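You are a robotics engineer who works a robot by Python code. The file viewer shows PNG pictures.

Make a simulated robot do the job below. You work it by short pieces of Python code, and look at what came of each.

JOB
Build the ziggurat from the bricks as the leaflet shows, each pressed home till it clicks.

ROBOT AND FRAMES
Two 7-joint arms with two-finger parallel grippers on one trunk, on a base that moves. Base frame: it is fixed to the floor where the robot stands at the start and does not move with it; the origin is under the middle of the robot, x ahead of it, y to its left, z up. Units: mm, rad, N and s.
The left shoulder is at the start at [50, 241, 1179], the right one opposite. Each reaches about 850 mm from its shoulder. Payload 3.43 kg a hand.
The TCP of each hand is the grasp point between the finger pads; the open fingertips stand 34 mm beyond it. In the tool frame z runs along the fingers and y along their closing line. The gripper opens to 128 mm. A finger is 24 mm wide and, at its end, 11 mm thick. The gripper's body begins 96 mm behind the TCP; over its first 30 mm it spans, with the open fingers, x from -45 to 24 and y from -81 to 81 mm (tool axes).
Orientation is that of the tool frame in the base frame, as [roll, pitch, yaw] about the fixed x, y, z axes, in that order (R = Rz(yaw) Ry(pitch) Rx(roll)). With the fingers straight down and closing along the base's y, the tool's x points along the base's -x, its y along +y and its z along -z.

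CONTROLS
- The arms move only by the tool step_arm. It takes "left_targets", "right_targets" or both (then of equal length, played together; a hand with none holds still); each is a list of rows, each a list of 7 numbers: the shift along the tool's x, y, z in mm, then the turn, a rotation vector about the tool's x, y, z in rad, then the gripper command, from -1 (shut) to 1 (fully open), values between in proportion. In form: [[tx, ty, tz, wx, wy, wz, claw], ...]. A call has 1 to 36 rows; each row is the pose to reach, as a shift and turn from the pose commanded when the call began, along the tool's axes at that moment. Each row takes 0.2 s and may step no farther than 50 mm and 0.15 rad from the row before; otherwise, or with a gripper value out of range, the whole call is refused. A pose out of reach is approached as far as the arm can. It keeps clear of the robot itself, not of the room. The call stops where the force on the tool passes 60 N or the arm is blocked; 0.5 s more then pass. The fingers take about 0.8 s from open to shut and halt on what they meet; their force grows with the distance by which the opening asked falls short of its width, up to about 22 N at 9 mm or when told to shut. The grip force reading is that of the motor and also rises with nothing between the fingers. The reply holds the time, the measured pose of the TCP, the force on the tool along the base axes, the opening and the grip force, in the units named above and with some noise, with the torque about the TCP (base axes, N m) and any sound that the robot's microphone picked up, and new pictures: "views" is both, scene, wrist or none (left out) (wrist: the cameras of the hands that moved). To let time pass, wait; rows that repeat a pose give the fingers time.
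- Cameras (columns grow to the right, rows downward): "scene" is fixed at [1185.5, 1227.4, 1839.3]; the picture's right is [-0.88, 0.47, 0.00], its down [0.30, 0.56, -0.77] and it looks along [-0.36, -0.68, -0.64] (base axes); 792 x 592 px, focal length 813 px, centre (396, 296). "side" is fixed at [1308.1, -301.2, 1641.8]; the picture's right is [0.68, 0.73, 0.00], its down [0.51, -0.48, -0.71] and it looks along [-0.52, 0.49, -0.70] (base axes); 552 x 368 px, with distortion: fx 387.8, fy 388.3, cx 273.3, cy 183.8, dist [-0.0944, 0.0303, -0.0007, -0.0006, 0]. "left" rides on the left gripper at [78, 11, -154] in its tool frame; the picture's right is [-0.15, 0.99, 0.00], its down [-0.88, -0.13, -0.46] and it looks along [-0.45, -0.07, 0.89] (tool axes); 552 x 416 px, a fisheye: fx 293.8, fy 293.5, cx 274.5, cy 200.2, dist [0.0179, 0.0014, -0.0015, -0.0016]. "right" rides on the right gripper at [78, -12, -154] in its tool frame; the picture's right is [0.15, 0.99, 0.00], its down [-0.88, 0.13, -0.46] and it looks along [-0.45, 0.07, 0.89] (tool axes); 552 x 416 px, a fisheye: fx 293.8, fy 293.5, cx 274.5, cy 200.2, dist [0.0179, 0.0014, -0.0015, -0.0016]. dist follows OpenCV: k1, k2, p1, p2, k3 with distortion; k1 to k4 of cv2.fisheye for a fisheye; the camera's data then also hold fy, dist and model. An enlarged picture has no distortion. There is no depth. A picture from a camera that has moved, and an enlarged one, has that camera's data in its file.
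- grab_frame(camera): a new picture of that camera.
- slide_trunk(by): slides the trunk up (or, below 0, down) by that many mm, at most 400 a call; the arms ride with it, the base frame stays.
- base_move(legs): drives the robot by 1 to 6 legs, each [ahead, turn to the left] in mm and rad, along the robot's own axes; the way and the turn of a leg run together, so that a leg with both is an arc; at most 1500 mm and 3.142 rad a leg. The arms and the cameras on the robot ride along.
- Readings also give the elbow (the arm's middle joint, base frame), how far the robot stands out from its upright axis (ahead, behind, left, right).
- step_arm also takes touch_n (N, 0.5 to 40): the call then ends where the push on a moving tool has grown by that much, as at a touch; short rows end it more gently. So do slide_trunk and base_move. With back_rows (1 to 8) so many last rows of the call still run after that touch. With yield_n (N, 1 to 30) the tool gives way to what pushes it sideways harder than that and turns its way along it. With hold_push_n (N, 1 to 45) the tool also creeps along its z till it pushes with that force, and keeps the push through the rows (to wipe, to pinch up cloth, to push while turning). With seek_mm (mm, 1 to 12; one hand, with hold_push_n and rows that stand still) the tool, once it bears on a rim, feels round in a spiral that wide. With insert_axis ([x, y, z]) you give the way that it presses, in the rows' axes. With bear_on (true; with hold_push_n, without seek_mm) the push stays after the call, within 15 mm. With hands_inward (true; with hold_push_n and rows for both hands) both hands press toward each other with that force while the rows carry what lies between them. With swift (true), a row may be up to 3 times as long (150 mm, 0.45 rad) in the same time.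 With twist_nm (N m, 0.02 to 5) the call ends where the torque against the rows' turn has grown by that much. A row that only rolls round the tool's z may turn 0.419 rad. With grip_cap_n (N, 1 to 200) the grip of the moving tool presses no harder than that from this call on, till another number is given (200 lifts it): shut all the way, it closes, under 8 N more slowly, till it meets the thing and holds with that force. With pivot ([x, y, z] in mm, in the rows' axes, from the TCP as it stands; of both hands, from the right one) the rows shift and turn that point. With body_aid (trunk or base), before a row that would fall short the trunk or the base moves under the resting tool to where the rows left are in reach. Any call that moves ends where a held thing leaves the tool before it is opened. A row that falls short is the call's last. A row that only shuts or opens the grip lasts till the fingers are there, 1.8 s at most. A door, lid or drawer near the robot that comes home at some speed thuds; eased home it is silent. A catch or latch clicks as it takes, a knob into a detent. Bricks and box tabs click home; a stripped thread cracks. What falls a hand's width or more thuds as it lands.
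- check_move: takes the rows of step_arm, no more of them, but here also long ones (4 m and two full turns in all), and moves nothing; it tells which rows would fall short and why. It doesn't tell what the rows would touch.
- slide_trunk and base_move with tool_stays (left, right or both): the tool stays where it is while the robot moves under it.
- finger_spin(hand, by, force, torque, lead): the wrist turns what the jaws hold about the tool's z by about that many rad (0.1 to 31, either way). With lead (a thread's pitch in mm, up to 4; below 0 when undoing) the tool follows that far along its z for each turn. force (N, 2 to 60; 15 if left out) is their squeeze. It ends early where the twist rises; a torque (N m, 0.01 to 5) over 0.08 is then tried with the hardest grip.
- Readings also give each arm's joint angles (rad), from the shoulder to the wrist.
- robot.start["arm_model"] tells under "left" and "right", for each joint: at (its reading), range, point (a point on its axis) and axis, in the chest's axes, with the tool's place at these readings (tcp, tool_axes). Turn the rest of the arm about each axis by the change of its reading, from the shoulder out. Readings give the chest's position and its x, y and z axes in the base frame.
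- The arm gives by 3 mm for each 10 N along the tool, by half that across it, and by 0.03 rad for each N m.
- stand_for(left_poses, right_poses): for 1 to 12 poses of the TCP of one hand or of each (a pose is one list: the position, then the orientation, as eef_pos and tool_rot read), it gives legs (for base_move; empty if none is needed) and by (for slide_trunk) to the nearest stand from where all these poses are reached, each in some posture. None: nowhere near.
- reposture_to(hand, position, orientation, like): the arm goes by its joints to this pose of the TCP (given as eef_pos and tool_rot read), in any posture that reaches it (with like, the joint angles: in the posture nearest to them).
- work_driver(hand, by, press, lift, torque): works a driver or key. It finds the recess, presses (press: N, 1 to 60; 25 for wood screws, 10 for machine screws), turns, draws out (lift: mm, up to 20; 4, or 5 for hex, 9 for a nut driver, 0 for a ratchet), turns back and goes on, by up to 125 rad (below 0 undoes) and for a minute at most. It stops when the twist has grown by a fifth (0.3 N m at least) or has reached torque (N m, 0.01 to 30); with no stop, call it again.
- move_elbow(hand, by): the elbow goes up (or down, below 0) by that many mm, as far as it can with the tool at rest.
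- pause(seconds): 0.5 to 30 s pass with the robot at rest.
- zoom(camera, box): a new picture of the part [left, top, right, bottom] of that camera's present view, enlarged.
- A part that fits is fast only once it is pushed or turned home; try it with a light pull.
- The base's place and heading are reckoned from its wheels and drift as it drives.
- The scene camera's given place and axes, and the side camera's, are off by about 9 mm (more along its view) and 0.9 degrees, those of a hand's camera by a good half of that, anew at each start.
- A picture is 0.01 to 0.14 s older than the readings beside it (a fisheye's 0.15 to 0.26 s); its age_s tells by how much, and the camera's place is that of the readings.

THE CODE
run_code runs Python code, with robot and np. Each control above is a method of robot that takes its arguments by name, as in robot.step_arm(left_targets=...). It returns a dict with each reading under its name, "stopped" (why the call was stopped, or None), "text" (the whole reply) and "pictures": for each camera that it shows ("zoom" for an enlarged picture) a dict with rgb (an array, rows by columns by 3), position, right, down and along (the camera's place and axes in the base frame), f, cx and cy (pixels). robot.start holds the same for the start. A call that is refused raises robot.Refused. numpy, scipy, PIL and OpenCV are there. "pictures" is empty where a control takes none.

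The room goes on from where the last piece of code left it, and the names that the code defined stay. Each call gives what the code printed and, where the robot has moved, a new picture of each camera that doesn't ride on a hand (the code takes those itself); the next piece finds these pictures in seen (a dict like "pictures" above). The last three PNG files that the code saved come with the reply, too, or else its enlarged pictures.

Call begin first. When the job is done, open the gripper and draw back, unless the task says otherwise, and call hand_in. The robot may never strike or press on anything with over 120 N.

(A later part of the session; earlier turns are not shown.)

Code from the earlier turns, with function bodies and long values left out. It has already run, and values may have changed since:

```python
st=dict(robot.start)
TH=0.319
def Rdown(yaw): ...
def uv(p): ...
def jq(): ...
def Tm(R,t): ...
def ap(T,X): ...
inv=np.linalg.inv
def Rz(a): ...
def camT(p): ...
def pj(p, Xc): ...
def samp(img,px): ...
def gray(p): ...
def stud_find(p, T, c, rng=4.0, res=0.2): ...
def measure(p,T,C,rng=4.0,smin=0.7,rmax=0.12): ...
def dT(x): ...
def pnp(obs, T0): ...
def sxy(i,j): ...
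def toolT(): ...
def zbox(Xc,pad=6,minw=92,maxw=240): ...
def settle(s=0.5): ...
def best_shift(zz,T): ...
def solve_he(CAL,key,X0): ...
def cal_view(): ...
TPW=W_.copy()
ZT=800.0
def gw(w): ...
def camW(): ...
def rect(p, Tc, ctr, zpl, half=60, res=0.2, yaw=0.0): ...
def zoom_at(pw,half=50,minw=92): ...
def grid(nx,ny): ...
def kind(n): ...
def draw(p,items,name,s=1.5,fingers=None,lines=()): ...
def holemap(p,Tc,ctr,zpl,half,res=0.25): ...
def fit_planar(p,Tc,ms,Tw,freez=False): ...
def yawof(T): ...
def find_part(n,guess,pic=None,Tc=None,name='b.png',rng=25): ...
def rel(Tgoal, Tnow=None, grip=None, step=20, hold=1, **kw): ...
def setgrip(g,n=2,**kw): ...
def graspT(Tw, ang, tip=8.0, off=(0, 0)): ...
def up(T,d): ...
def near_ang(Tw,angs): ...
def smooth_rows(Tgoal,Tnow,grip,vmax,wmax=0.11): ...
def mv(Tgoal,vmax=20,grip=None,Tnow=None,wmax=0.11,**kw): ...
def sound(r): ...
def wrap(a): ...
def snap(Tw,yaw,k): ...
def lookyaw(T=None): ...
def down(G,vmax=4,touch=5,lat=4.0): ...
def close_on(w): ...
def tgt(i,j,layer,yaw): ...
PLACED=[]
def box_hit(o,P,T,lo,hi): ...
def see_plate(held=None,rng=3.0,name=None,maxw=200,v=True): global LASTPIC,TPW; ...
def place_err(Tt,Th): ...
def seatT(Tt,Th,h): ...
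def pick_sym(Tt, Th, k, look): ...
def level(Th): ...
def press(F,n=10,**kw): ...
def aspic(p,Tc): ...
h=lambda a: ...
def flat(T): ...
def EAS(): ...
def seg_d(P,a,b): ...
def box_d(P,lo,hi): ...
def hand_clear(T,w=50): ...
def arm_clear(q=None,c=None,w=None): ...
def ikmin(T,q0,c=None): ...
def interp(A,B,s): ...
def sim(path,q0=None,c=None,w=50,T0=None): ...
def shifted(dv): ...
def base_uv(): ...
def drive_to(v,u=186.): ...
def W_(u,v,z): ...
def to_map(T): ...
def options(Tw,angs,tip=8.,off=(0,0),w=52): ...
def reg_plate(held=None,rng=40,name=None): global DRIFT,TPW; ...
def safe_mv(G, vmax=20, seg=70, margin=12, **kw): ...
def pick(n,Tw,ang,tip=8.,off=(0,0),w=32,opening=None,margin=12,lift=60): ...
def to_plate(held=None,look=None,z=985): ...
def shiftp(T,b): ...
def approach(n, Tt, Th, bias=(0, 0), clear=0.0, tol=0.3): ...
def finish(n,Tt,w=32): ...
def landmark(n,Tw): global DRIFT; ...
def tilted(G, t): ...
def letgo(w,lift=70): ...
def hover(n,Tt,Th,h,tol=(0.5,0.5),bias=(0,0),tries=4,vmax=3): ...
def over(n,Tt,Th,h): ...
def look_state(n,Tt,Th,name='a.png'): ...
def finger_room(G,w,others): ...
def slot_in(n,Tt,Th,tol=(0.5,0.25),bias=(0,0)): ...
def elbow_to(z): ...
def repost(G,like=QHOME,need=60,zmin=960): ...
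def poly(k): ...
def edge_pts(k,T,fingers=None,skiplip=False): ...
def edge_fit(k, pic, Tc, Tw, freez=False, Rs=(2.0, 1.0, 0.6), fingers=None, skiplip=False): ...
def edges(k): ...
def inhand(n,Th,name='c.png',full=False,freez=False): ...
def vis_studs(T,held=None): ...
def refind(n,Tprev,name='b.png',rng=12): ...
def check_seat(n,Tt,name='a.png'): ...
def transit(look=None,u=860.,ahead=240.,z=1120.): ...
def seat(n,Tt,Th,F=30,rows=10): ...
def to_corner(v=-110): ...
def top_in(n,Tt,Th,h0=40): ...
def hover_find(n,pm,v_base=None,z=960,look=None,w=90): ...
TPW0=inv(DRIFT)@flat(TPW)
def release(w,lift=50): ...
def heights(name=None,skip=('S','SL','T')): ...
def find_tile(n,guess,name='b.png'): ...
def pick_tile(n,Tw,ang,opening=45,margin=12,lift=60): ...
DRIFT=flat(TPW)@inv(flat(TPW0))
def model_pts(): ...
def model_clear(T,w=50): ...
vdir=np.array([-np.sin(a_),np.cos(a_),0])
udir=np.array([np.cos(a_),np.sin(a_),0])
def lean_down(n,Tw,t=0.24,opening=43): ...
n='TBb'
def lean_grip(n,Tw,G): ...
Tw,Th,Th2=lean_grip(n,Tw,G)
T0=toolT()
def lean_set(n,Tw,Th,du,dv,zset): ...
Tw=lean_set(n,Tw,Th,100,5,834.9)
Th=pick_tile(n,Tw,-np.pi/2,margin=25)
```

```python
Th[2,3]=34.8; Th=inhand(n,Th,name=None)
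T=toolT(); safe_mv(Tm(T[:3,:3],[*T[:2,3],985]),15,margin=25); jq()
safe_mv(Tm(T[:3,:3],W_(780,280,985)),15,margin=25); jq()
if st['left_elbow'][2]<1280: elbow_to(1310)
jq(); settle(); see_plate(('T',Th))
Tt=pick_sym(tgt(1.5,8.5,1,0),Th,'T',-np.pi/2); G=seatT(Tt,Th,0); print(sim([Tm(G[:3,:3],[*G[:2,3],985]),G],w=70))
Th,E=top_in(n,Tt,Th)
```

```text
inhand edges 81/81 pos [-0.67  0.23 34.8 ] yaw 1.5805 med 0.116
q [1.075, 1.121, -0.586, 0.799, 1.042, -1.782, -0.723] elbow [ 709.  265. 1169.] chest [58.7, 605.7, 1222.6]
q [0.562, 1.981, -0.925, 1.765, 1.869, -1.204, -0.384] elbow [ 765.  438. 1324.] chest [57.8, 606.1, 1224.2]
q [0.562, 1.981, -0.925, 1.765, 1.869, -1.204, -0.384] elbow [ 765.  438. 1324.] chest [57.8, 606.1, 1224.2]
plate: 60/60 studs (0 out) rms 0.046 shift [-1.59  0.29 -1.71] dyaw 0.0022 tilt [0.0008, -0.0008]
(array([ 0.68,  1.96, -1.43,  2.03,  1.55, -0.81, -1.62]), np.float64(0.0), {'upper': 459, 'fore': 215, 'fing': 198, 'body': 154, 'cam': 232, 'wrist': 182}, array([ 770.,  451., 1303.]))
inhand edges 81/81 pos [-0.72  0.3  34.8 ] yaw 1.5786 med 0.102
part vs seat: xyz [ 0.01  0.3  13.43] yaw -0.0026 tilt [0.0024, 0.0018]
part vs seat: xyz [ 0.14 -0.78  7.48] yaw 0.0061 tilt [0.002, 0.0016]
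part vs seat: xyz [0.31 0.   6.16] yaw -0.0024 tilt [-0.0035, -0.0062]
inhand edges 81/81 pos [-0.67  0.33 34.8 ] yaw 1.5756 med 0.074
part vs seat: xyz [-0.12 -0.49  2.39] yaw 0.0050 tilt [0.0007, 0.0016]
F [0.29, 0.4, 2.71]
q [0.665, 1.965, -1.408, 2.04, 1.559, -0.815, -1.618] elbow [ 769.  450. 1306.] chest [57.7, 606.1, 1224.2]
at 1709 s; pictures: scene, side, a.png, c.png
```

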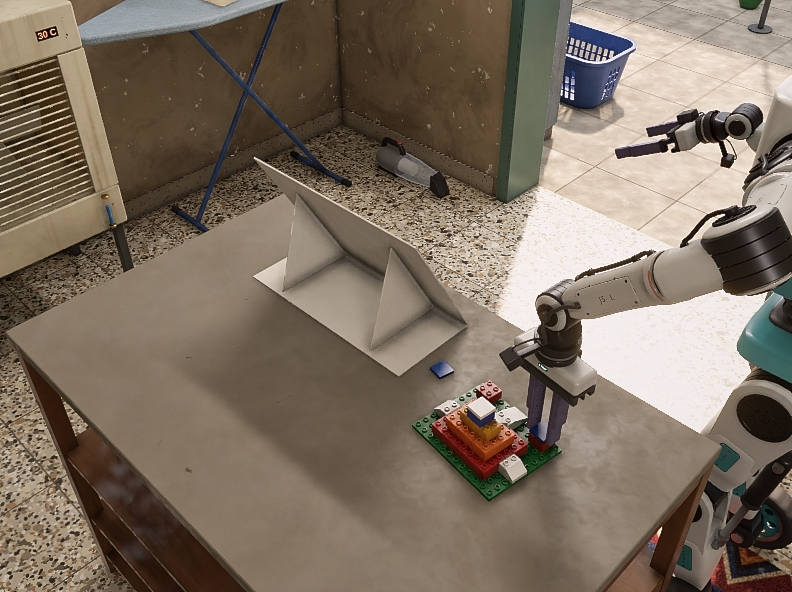

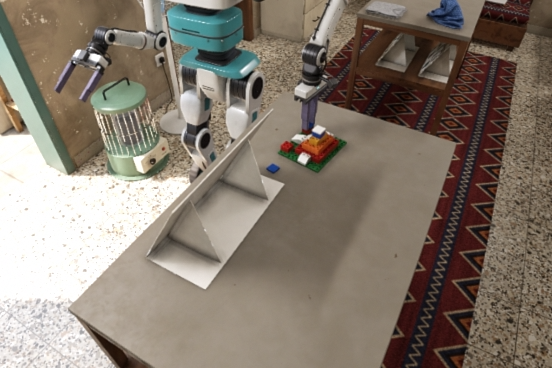

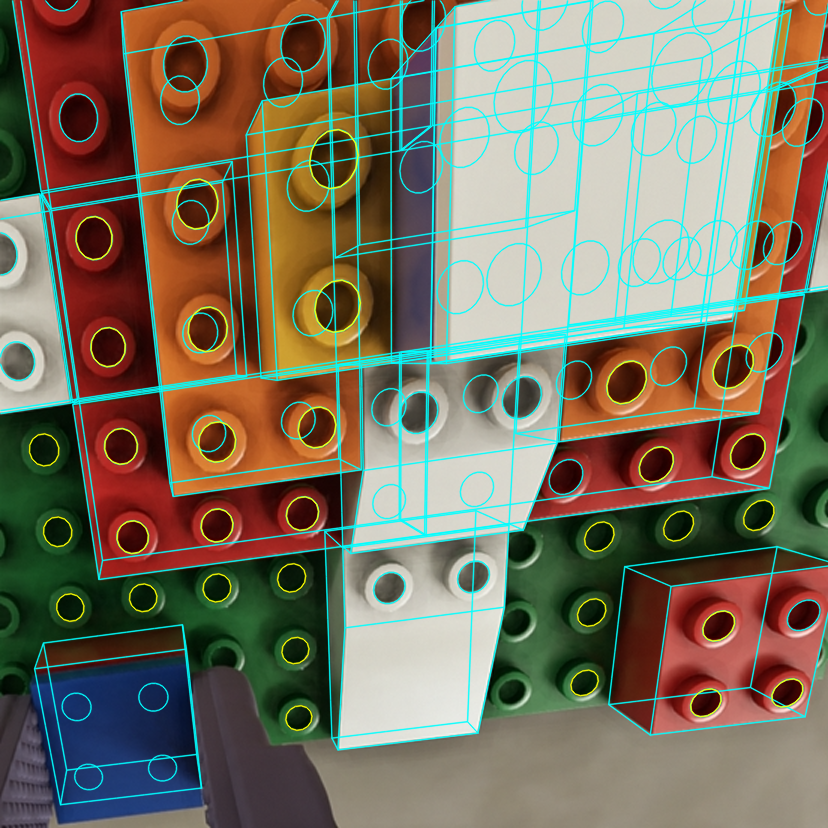

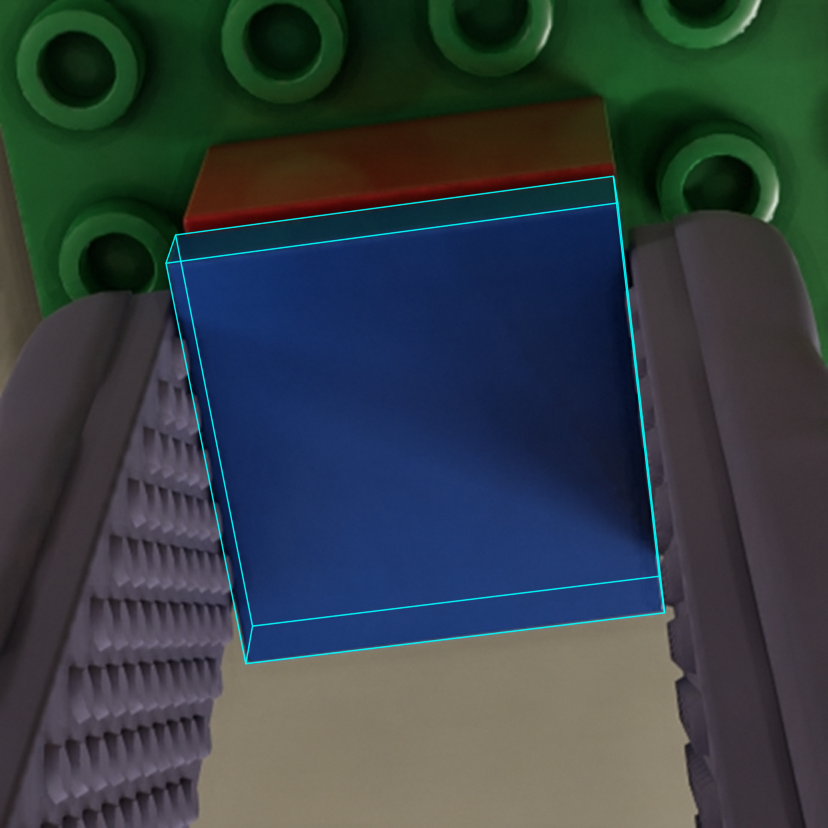

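```python
ok,Th,E=seat(n,Tt,Th,F=20); print(ok,Th[:3,3])
if ok and E[2,3]<0.8: finish(n,Tt); jq()
```

```text
>> heard: click
left t 1711.1 pos [606.6, 452.0, 858.9] rot [3.141, -0.001, -0.057] F [-0.5, 2.4, 19.4] w 30.9 gf 21.4 stopped: None
mean [-0.46, 2.01, 16.33] tq [0.08, 0.11, -0.12]
inhand edges 81/81 pos [-1.02  0.29 35.52] yaw 1.5738 med 0.070
part vs seat: xyz [-0.12 -0.83 -1.83] yaw 0.0070 tilt [-0.0001, 0.0002]
True [-1.02  0.29 35.52]
unloaded 4 [-0.14, 0.26, 0.05]
left t 1719.1 pos [608.6, 452.2, 862.4] rot [3.141, 0.002, -0.055] F [0.6, 0.4, 0.4] w 40.8 gf 0.0 stopped: None
plate: 44/46 studs (0 out) rms 0.043 shift [0.79 0.07 0.09] dyaw 0.0012 tilt [0.0001, 0.0007]
seat TBb edges 81/81 offset [ 0.01 -0.55 -1.39] yaw 0.0068 med 0.074
q [0.695, 2.07, -1.321, 2.094, 1.662, -0.913, -1.681] elbow [ 764.  474. 1328.] chest [59.2, 605.9, 1223.6]
at 1725 s; pictures: scene, side, c.png, a.png
```

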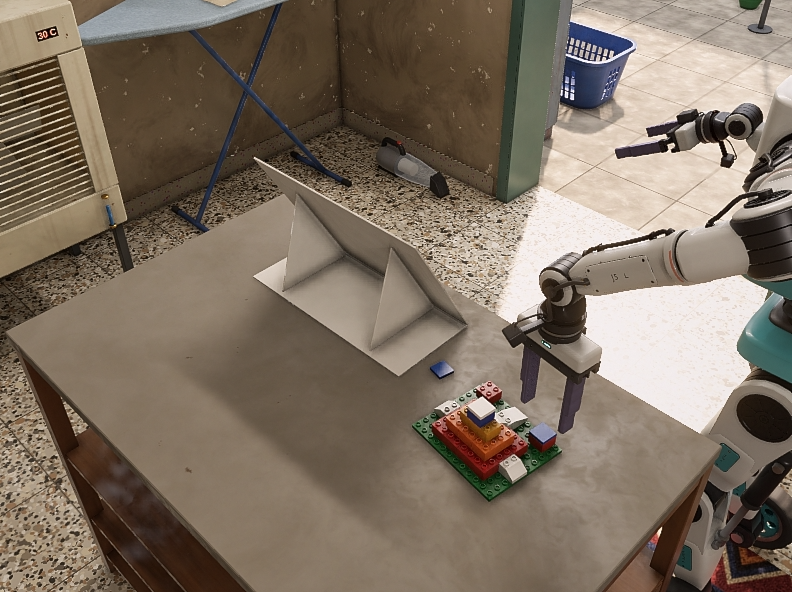

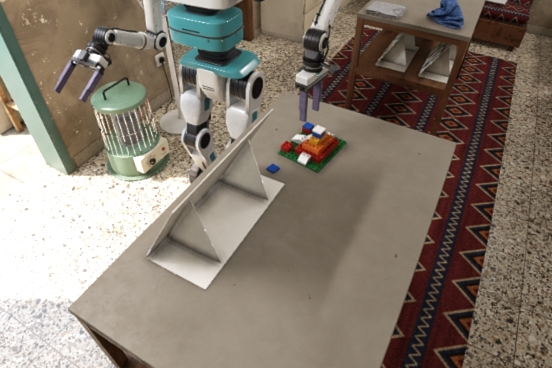

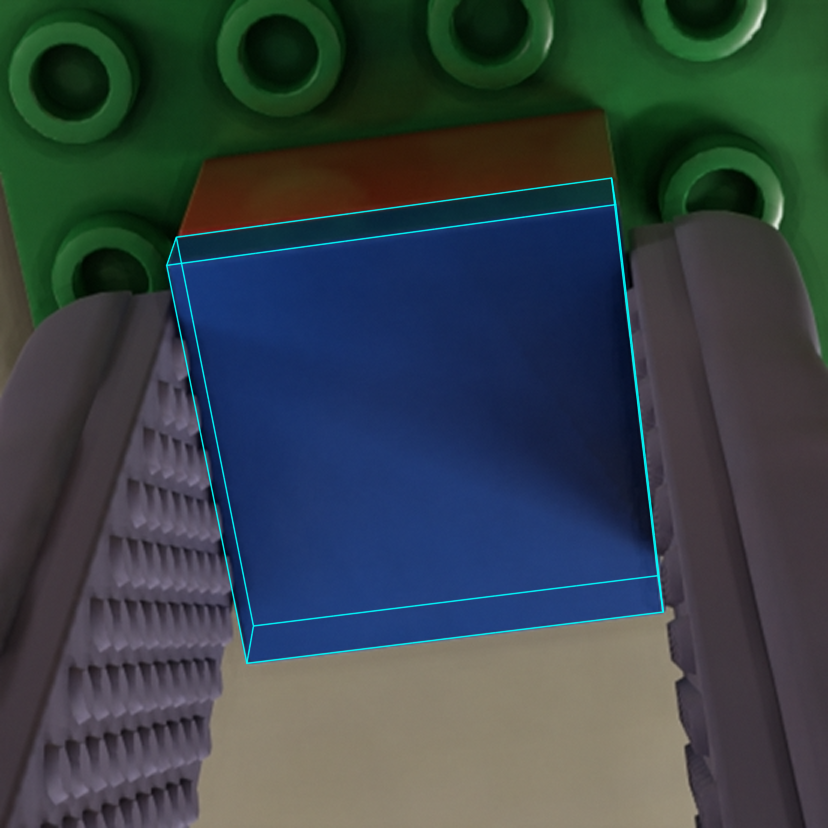

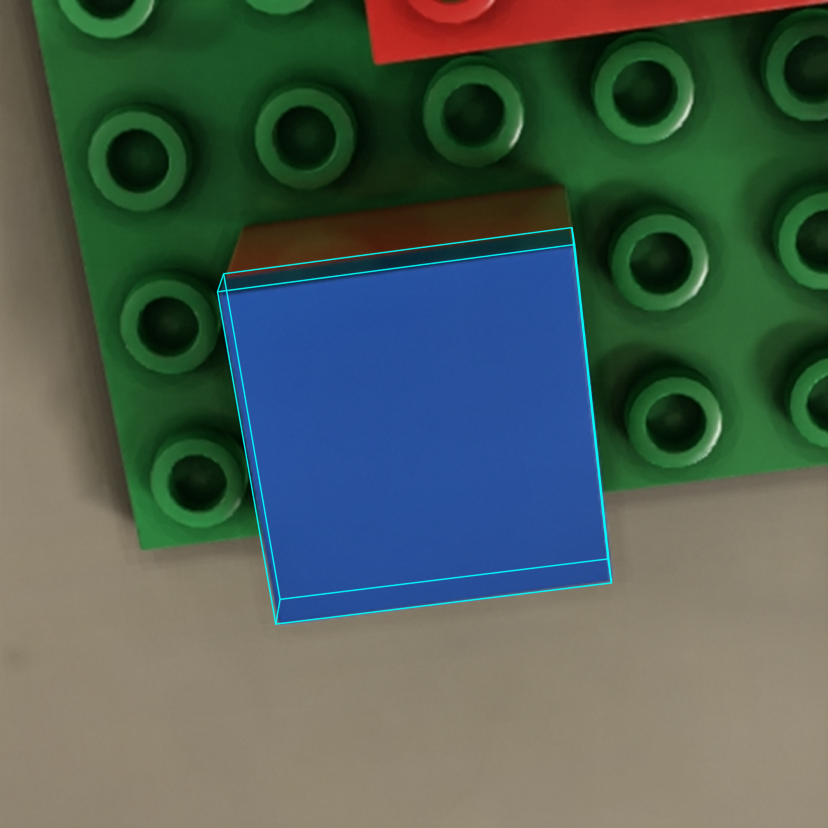

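```python
T=toolT(); safe_mv(Tm(T[:3,:3],[*T[:2,3],965]),20)
safe_mv(Tm(Rdown(TH-np.pi/2+yawof(DRIFT)),W_(720,235,975)),20); setgrip(gw(110),4); settle(); jq(); print(arm_clear())
see_plate(); DRIFT=flat(TPW)@inv(flat(TPW0))
n='TBa'; TBa=find_tile(n,W_(701,116,800),name='a.png'); print(uv(to_map(TBa)[:3,3]),wrap(yawof(to_map(TBa))-TH))
TBa=snap(TBa,-0.14,'4')
Tw,G=lean_down(n,TBa,t=0.25,opening=45)
```

```text
q [0.534, 1.813, -0.756, 1.855, 1.719, -1.318, 0.108] elbow [ 771.  407. 1280.] chest [57.9, 605.2, 1220.3]
{'upper': 428, 'fore': 158, 'fing': 150, 'body': 117, 'cam': 185, 'wrist': 120}
plate: 52/52 studs (0 out) rms 0.050 shift [-1.01  1.5  -0.22] dyaw 0.0010 tilt [0.0006, -0.0012]
TBa blob 31.6 34.8 edges 81/81 pos [611.36 218.97 800.  ] yaw -0.1415 med 0.041
[701.09 116.91 800.  ] -0.23239880995194095
P0 (array([ 0.58,  1.78, -0.82,  1.83,  1.72, -1.06, -0.15]), np.float64(0.0), {'upper': 424, 'fore': 148, 'fing': 94, 'body': 78, 'cam': 150, 'wrist': 100}, array([ 772.,  405., 1270.])) {'fing': 96, 'body': 168, 'cam': 170}
{'upper': 424, 'fore': 148, 'fing': 94, 'body': 78, 'cam': 150, 'wrist': 100}
{'upper': 370, 'fore': 80, 'fing': 72, 'body': 49, 'cam': 118, 'wrist': 49} {'fing': 58, 'body': 125, 'cam': 103}
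TBa edges 81/81 pos [611.19 219.05 800.  ] yaw -0.1398 med 0.052
TBa edges 81/81 pos [610.74 219.39 800.  ] yaw -0.1401 med 0.035
TBa edges 81/81 pos [612.02 219.97 800.  ] yaw -0.1399 med 0.067
in tool [ 2.26  0.5  43.39] {'upper': 341, 'fore': 56, 'fing': 72, 'body': 43, 'cam': 112, 'wrist': 38} {'fing': 54, 'body': 99, 'cam': 48}
q [0.499, 1.414, -0.841, 1.58, 1.456, -0.991, -0.126] elbow [ 758.  351. 1169.] chest [57.9, 605.2, 1220.3]
at 1748 s; pictures: scene, side, a.png, b.png
```

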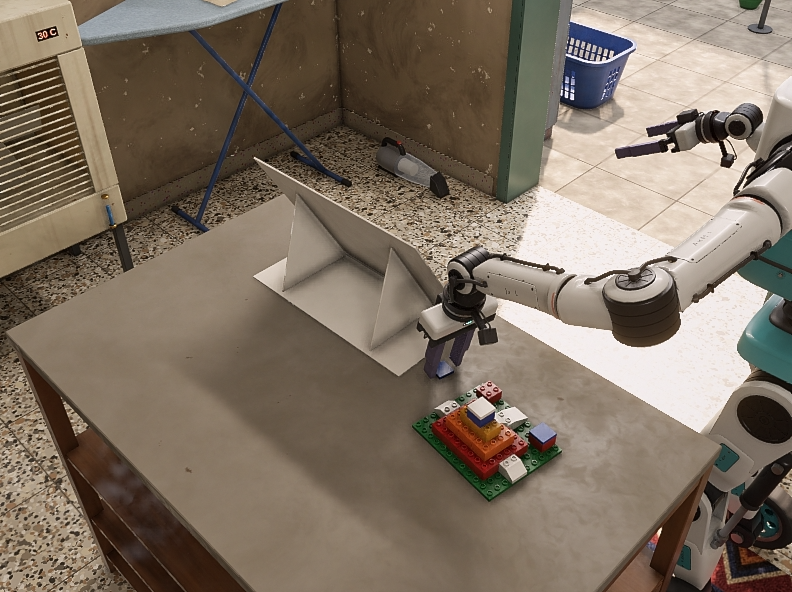

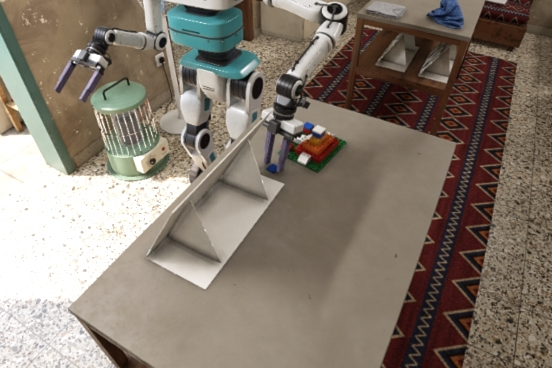

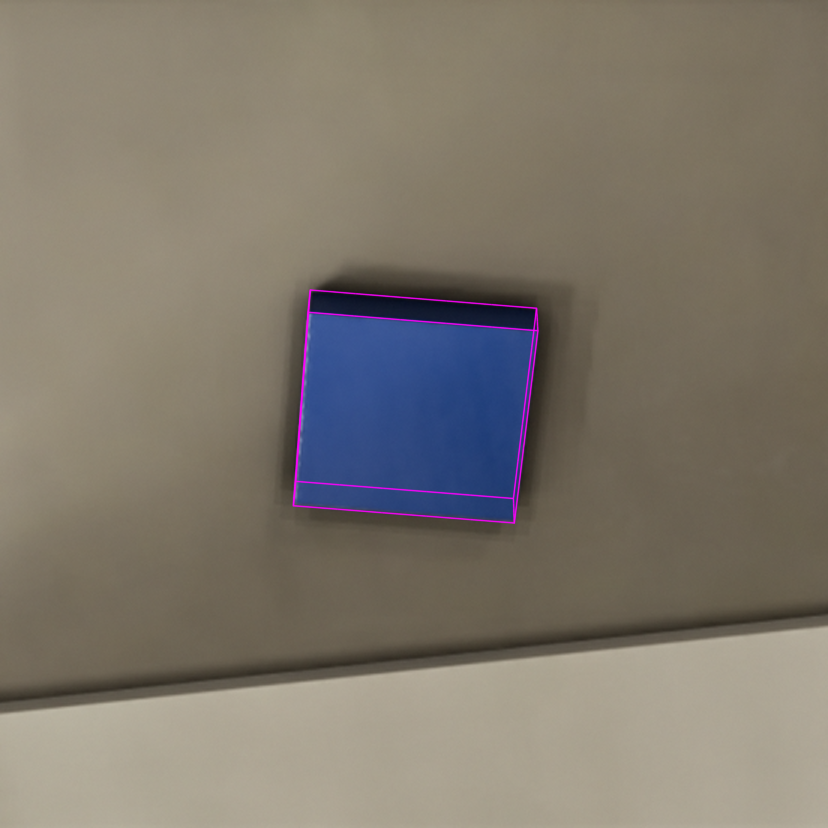

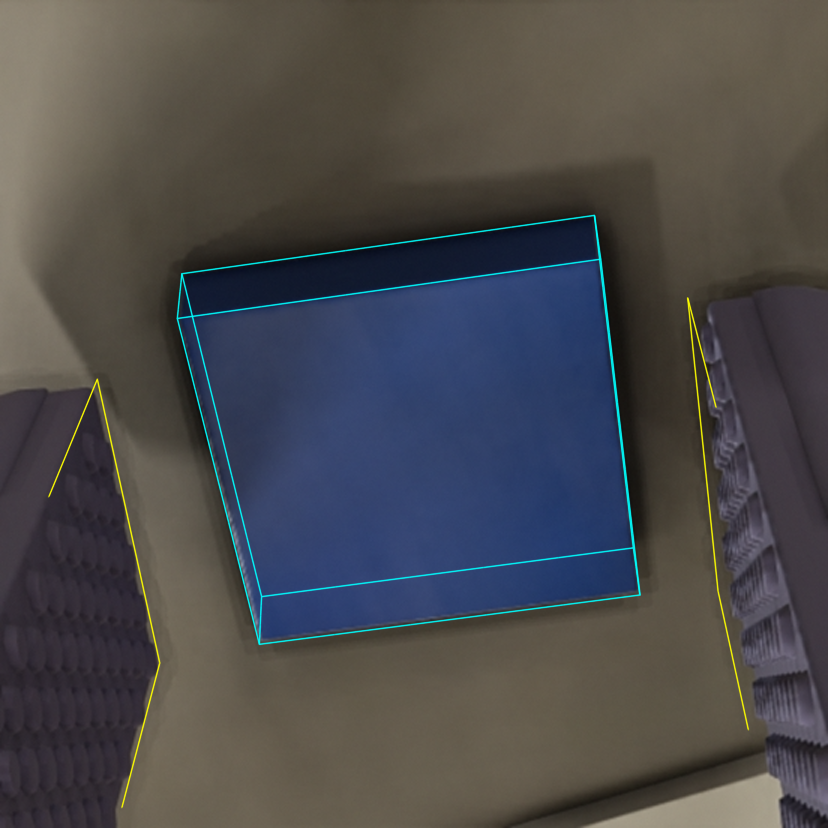

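```python
Tw,Th,Th2=lean_grip(n,Tw,G); Th=Th2; T0=toolT()
for s in np.linspace(0,1,7):
    G=T0.copy(); G[:3,3]+=s*(udir*156+vdir*5+[0,0,3]); print(round(s,2),model_clear(G,31))
print(sim([G],w=31))
```

```text
None
   >> stopped in row 11 (left hand): the force on the tool changed by as much as was asked; the commanded pose now lies on the row's line, as far along as the tool got
left t 1752.2 pos [612.9, 227.7, 836.1] rot [3.141, 0.25, 1.43] F [-0.3, 0.4, 0.2] w 45.2 gf 0.0 stopped: stopped in row 11 (left hand): the force on the tool changed by as much as was asked; the commanded pose now lies on the row's line, as far along as the tool got
touch at [613.0, 227.6, 836.1] [-0.11, 0.37, 0.18] {'upper': 339, 'fore': 55, 'fing': 74, 'body': 44, 'cam': 113, 'wrist': 39}
[613.0, 227.5, 836.1] [-0.2, -0.26, 0.32]
TBa edges 81/81 pos [611.51 219.03 800.  ] yaw -0.1405 med 0.042
before closing [ 0.6  -0.31 37.1 ]
q [0.492, 1.4, -0.845, 1.562, 1.449, -0.979, -0.131] elbow [ 758.  348. 1169.] chest [57.9, 605.2, 1220.3]
left t 1756.0 pos [612.9, 227.5, 836.1] rot [3.141, 0.25, 1.43] F [0.1, 0.0, -0.4] w 31.0 gf 21.9 stopped: None
left t 1757.6 pos [612.8, 228.2, 841.2] rot [3.141, 0.25, 1.43] F [0.3, -0.2, 0.5] w 31.0 gf 21.9 stopped: None
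inhand edges 81/81 pos [ 0.11  0.28 38.45] yaw 1.5705 med 0.067
[-0.49  0.59  1.34]
0.0 {'fing': 54, 'body': 99, 'cam': 47}
0.17 {'fing': 47, 'body': 94, 'cam': 46}
0.33 {'fing': 41, 'body': 89, 'cam': 47}
0.5 {'fing': 34, 'body': 84, 'cam': 48}
0.67 {'fing': 30, 'body': 79, 'cam': 52}
0.83 {'fing': 31, 'body': 74, 'cam': 67}
1.0 {'fing': 48, 'body': 70, 'cam': 87}
(array([ 0.62,  1.28, -0.77,  0.9 ,  1.64, -1.15, -0.77]), np.float64(0.1), {'upper': 307, 'fore': 59, 'fing': 88, 'body': 51, 'cam': 124, 'wrist': 48}, array([ 740.,  323., 1146.]))
at 1758 s; pictures: scene, side, b.png, c.png
```

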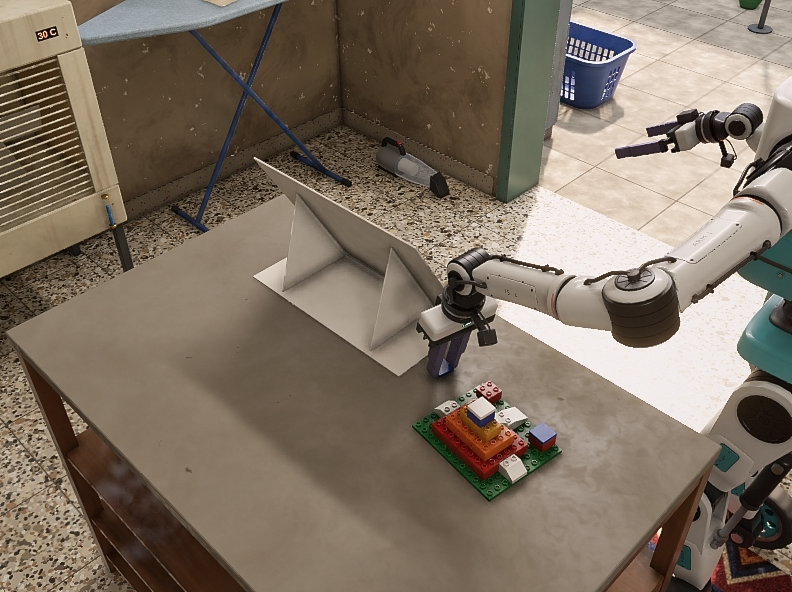

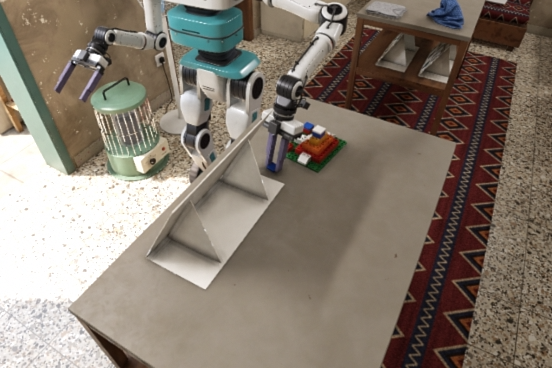

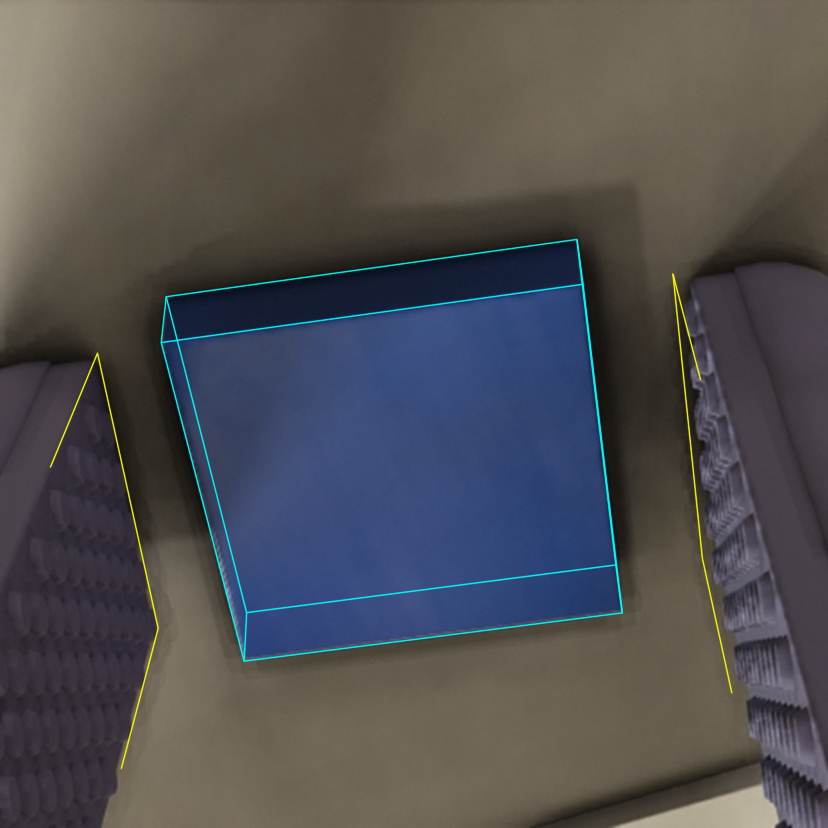

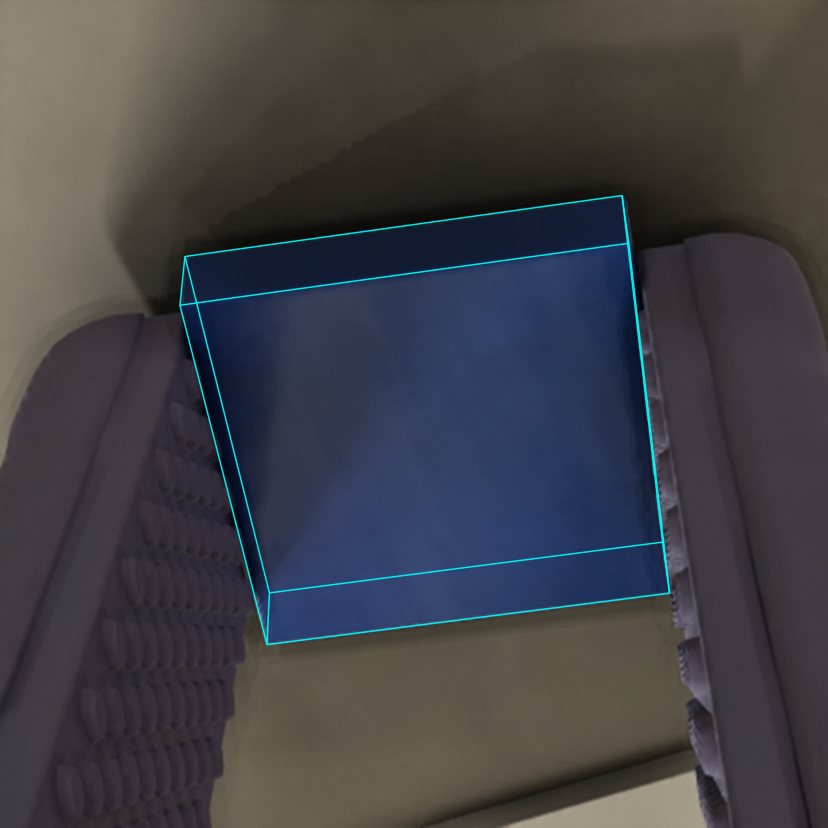

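```python
Tw=lean_set(n,Tw,Th,156,4,836.1); options(Tw,[-np.pi/2],1,w=45); print(model_clear(graspT(Tw,-np.pi/2,1),45))
Th=pick_tile(n,Tw,-np.pi/2,margin=25); print(Th[:3,3]); jq()
```

```text
inhand edges 81/81 pos [ 0.    0.23 38.95] yaw 1.5703 med 0.061
{'fing': 48, 'body': 71, 'cam': 87} {'upper': 305, 'fore': 134, 'fing': 147, 'body': 103, 'cam': 192, 'wrist': 125}
   >> stopped in row 21 (left hand): the force on the tool changed by as much as was asked; the commanded pose now lies on the row's line, as far along as the tool got
left t 1770.3 pos [768.1, 244.9, 835.6] rot [3.141, 0.249, 1.43] F [-0.6, 0.4, 0.2] w 31.0 gf 21.6 stopped: stopped in row 21 (left hand): the force on the tool changed by as much as was asked; the commanded pose now lies on the row's line, as far along as the tool got
[766.91 235.16 797.85] [0.08, 0.09, -0.18] [768.0, 244.7, 835.6]
q [1.04, 1.122, -0.805, 0.74, 1.215, -1.599, -0.709] elbow [ 706.  264. 1159.] chest [57.9, 605.2, 1220.3]
TBa edges 66/66 pos [766.65 237.66 800.  ] yaw -0.1445 med 0.047
ang -1.57 look -2.03 [ 0.92  1.03 -0.81  0.59  1.25 -1.4  -0.79] 0.2 {'upper': 233, 'fore': 85, 'fing': 115, 'body': 49, 'cam': 144, 'wrist': 85} [ 691.  259. 1127.]
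{'fing': 45, 'body': 96, 'cam': 100}
{'upper': 250, 'fore': 104, 'fing': 126, 'body': 51, 'cam': 147, 'wrist': 87}
TBa edges 75/75 pos [766.61 237.13 800.  ] yaw -0.1414 med 0.067
TBa edges 81/81 pos [766.84 237.78 800.  ] yaw -0.1440 med 0.066
TBa edges 81/81 pos [767.48 237.07 800.  ] yaw -0.1452 med 0.092
   >> stopped in row 10 (left hand): the force on the tool changed by as much as was asked; the commanded pose now lies on the row's line, as far along as the tool got
left t 1790.8 pos [767.2, 237.0, 834.9] rot [3.142, 0.0, 1.426] F [-0.4, 0.6, 0.6] w 45.1 gf 0.3 stopped: stopped in row 10 (left hand): the force on the tool changed by as much as was asked; the commanded pose now lies on the row's line, as far along as the tool got
touch at [767.3, 237.0, 834.9] [-0.04, 0.0, 0.18] {'upper': 230, 'fore': 84, 'fing': 148, 'body': 73, 'cam': 149, 'wrist': 85}
[766.6, 236.1, 833.6] [0.36, 0.21, 0.31]
TBa edges 81/81 pos [765.87 236.59 800.  ] yaw -0.1448 med 0.083
before closing [ 0.38 -0.77 33.6 ]
q [0.925, 1.012, -0.791, 0.553, 1.22, -1.405, -0.805] elbow [ 687.  258. 1127.] chest [57.9, 605.2, 1220.3]
left t 1795.5 pos [766.2, 236.3, 833.8] rot [3.133, 0.005, 1.425] F [-0.2, -0.1, 0.3] w 31.1 gf 21.2 stopped: None
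left t 1798.7 pos [767.4, 236.7, 893.9] rot [3.138, -0.002, 1.424] F [-1.2, 0.6, -0.3] w 31.1 gf 21.0 stopped: None
inhand edges 81/81 pos [-0.4   0.34 36.04] yaw 1.5735 med 0.059
[-0.4   0.34 36.04]
q [0.963, 1.107, -0.766, 0.728, 1.211, -1.539, -0.726] elbow [ 706.  267. 1147.] chest [57.9, 605.2, 1220.3]
at 1799 s; pictures: scene, side, b.png, c.png
```

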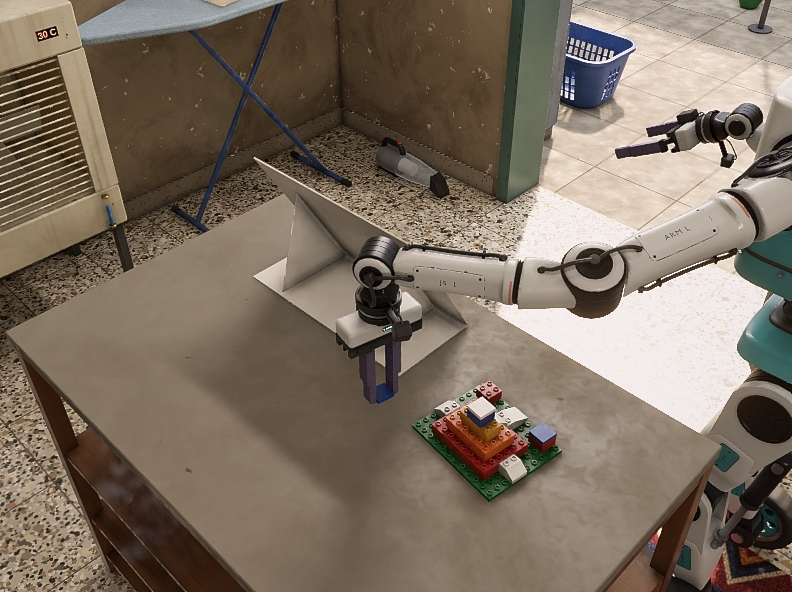

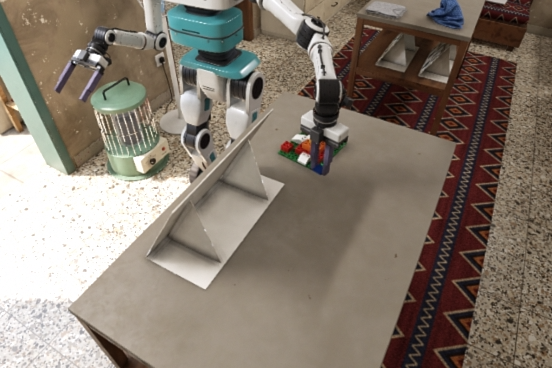

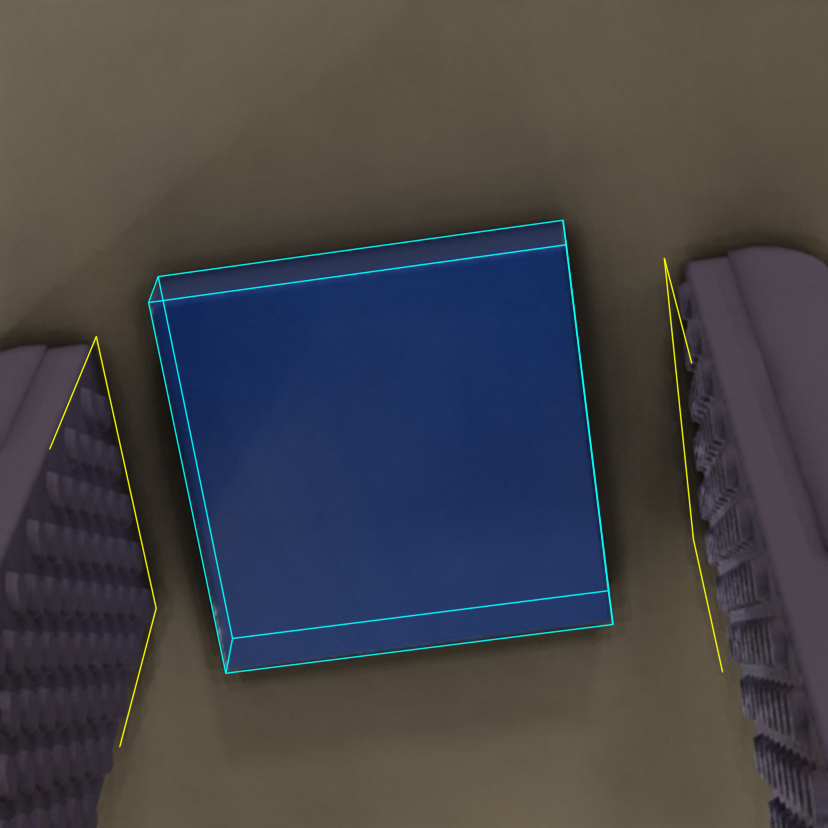

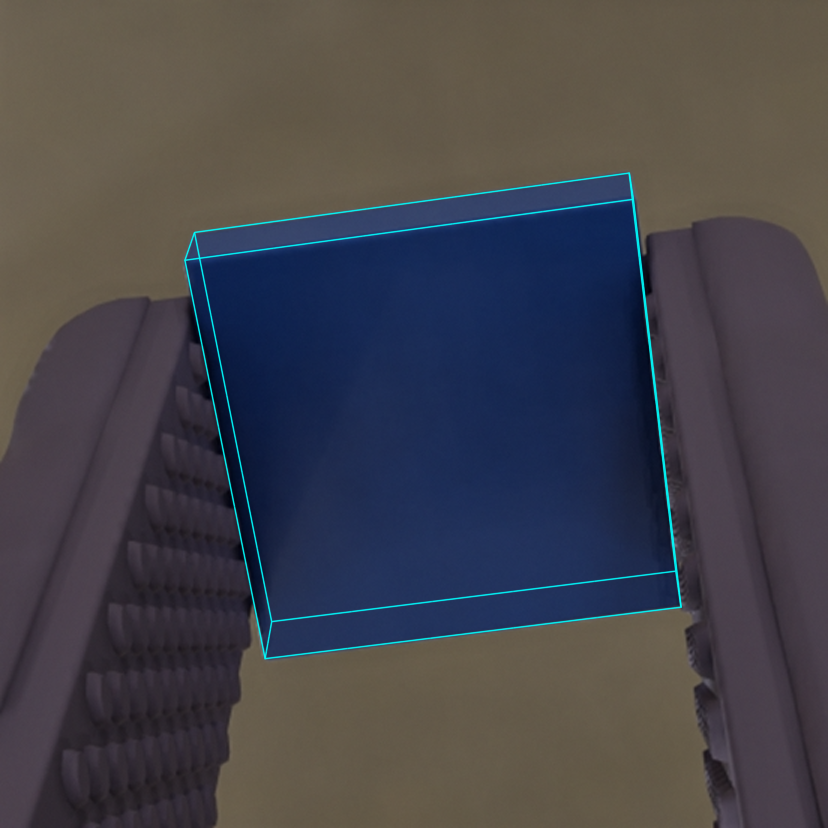

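```python
Th[2,3]=34.2; Th=inhand(n,Th,name=None)
T=toolT(); safe_mv(Tm(T[:3,:3],[*T[:2,3],985]),15,margin=25); jq()
safe_mv(Tm(T[:3,:3],W_(780,280,985)),15,margin=25); jq()
if st['left_elbow'][2]<1280: elbow_to(1310)
settle(); see_plate(('T',Th))
Tt=pick_sym(tgt(9.5,8.5,1,0),Th,'T',-np.pi/2); G=seatT(Tt,Th,0); print(sim([Tm(G[:3,:3],[*G[:2,3],985]),G],w=70))
Th,E=top_in(n,Tt,Th); print(arm_clear())
```

```text
inhand edges 81/81 pos [ 0.24  0.26 34.2 ] yaw 1.5754 med 0.147
q [1.127, 1.157, -0.744, 0.808, 1.15, -1.742, -0.705] elbow [ 712.  268. 1176.] chest [57.9, 605.2, 1220.3]
q [0.716, 1.944, -0.995, 1.765, 1.805, -1.286, -0.372] elbow [ 770.  446. 1300.] chest [59.0, 605.0, 1219.4]
plate: 55/55 studs (0 out) rms 0.045 shift [-0.77  0.04  0.76] dyaw -0.0016 tilt [-0.0004, -0.0003]
(array([ 0.61,  1.6 , -1.03,  1.81,  1.49, -1.15, -1.51]), np.float64(0.0), {'upper': 384, 'fore': 100, 'fing': 96, 'body': 64, 'cam': 104, 'wrist': 91}, array([ 771.,  376., 1219.]))
inhand edges 81/81 pos [ 0.15  0.35 34.2 ] yaw 1.5740 med 0.138
part vs seat: xyz [ 0.44  0.53 14.36] yaw -0.0004 tilt [0.0013, -0.0005]
part vs seat: xyz [ 0.03 -0.05  5.79] yaw -0.0004 tilt [0.0012, -0.0007]
inhand edges 81/81 pos [ 0.22  0.46 34.2 ] yaw 1.5709 med 0.109
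part vs seat: xyz [-0.02 -0.21  3.39] yaw 0.0010 tilt [0.0005, -0.0012]
F [0.3, 0.57, 4.36]
q [0.572, 1.6, -0.986, 1.801, 1.496, -1.164, -1.508] elbow [ 771.  377. 1222.] chest [58.6, 605.3, 1219.4]
{'upper': 383, 'fore': 99, 'fing': 119, 'body': 63, 'cam': 102, 'wrist': 89}
at 1822 s; pictures: scene, side, a.png, c.png
```

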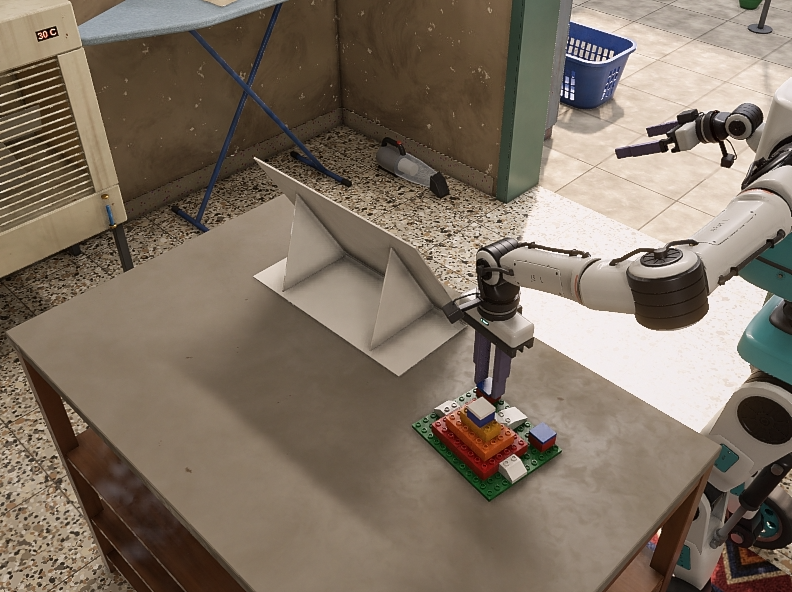

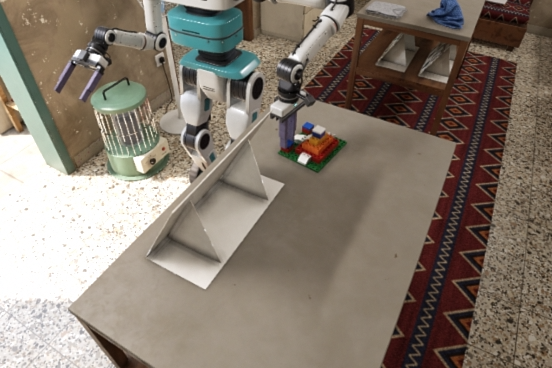

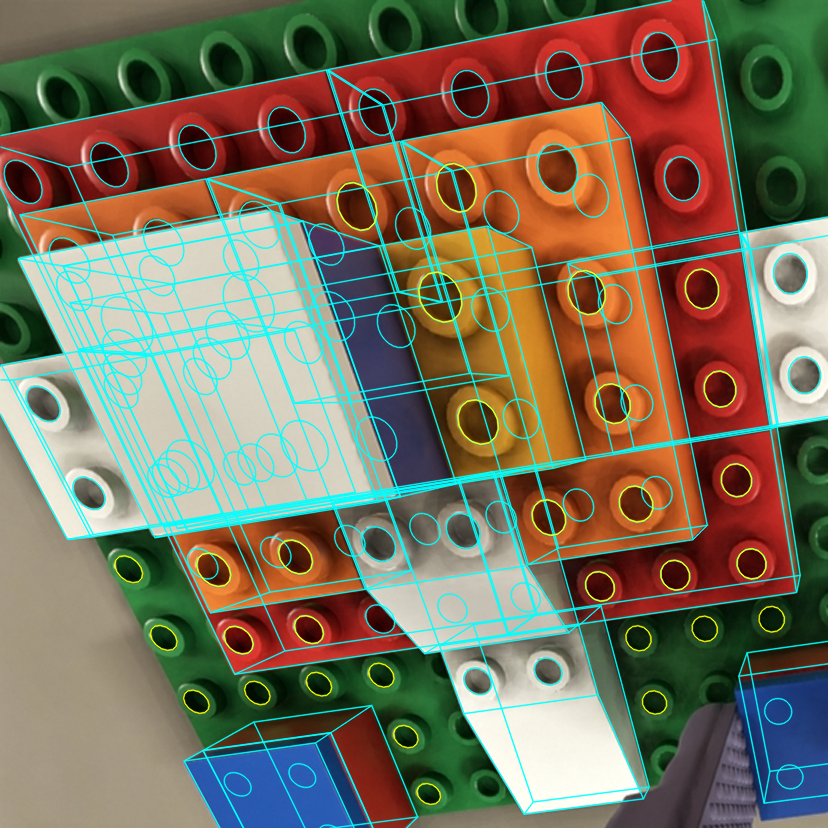

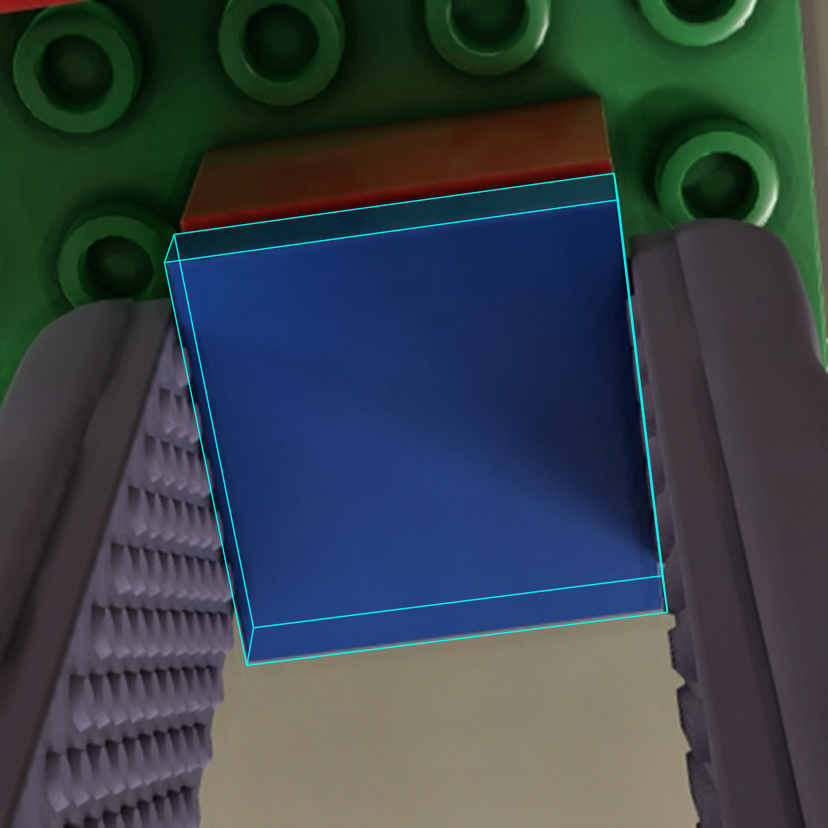

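```python
ok,Th,E=seat(n,Tt,Th,F=20); print(ok,Th[:3,3])
if ok and E[2,3]<0.8: finish(n,Tt); jq()
print(len(PLACED))
```

```text
>> heard: click
left t 1824.5 pos [598.4, 325.2, 858.5] rot [3.135, 0.001, -0.061] F [-0.5, 3.1, 20.2] w 31.1 gf 20.9 stopped: None
mean [-0.58, 3.03, 17.01] tq [0.16, 0.07, -0.01]
inhand edges 81/81 pos [-0.37  0.28 35.71] yaw 1.5710 med 0.045
part vs seat: xyz [-0.17 -0.86 -1.62] yaw 0.0012 tilt [-0.0078, 0.0003]
True [-0.37  0.28 35.71]
unloaded 3 [0.0, -0.22, -0.58]
left t 1831.3 pos [598.8, 324.3, 861.4] rot [3.135, 0.001, -0.061] F [-0.1, 0.3, -0.8] w 41.0 gf 0.0 stopped: None
plate: 48/54 studs (0 out) rms 0.049 shift [0.01 0.8  1.77] dyaw -0.0001 tilt [0.0004, -0.0011]
seat TBa edges 81/81 offset [-0.02 -0.58 -1.14] yaw -0.0022 med 0.051
q [0.613, 1.674, -0.923, 1.857, 1.566, -1.244, -1.518] elbow [ 771.  389. 1242.] chest [57.6, 606.2, 1220.1]
20
at 1837 s; pictures: scene, side, c.png, a.png
```

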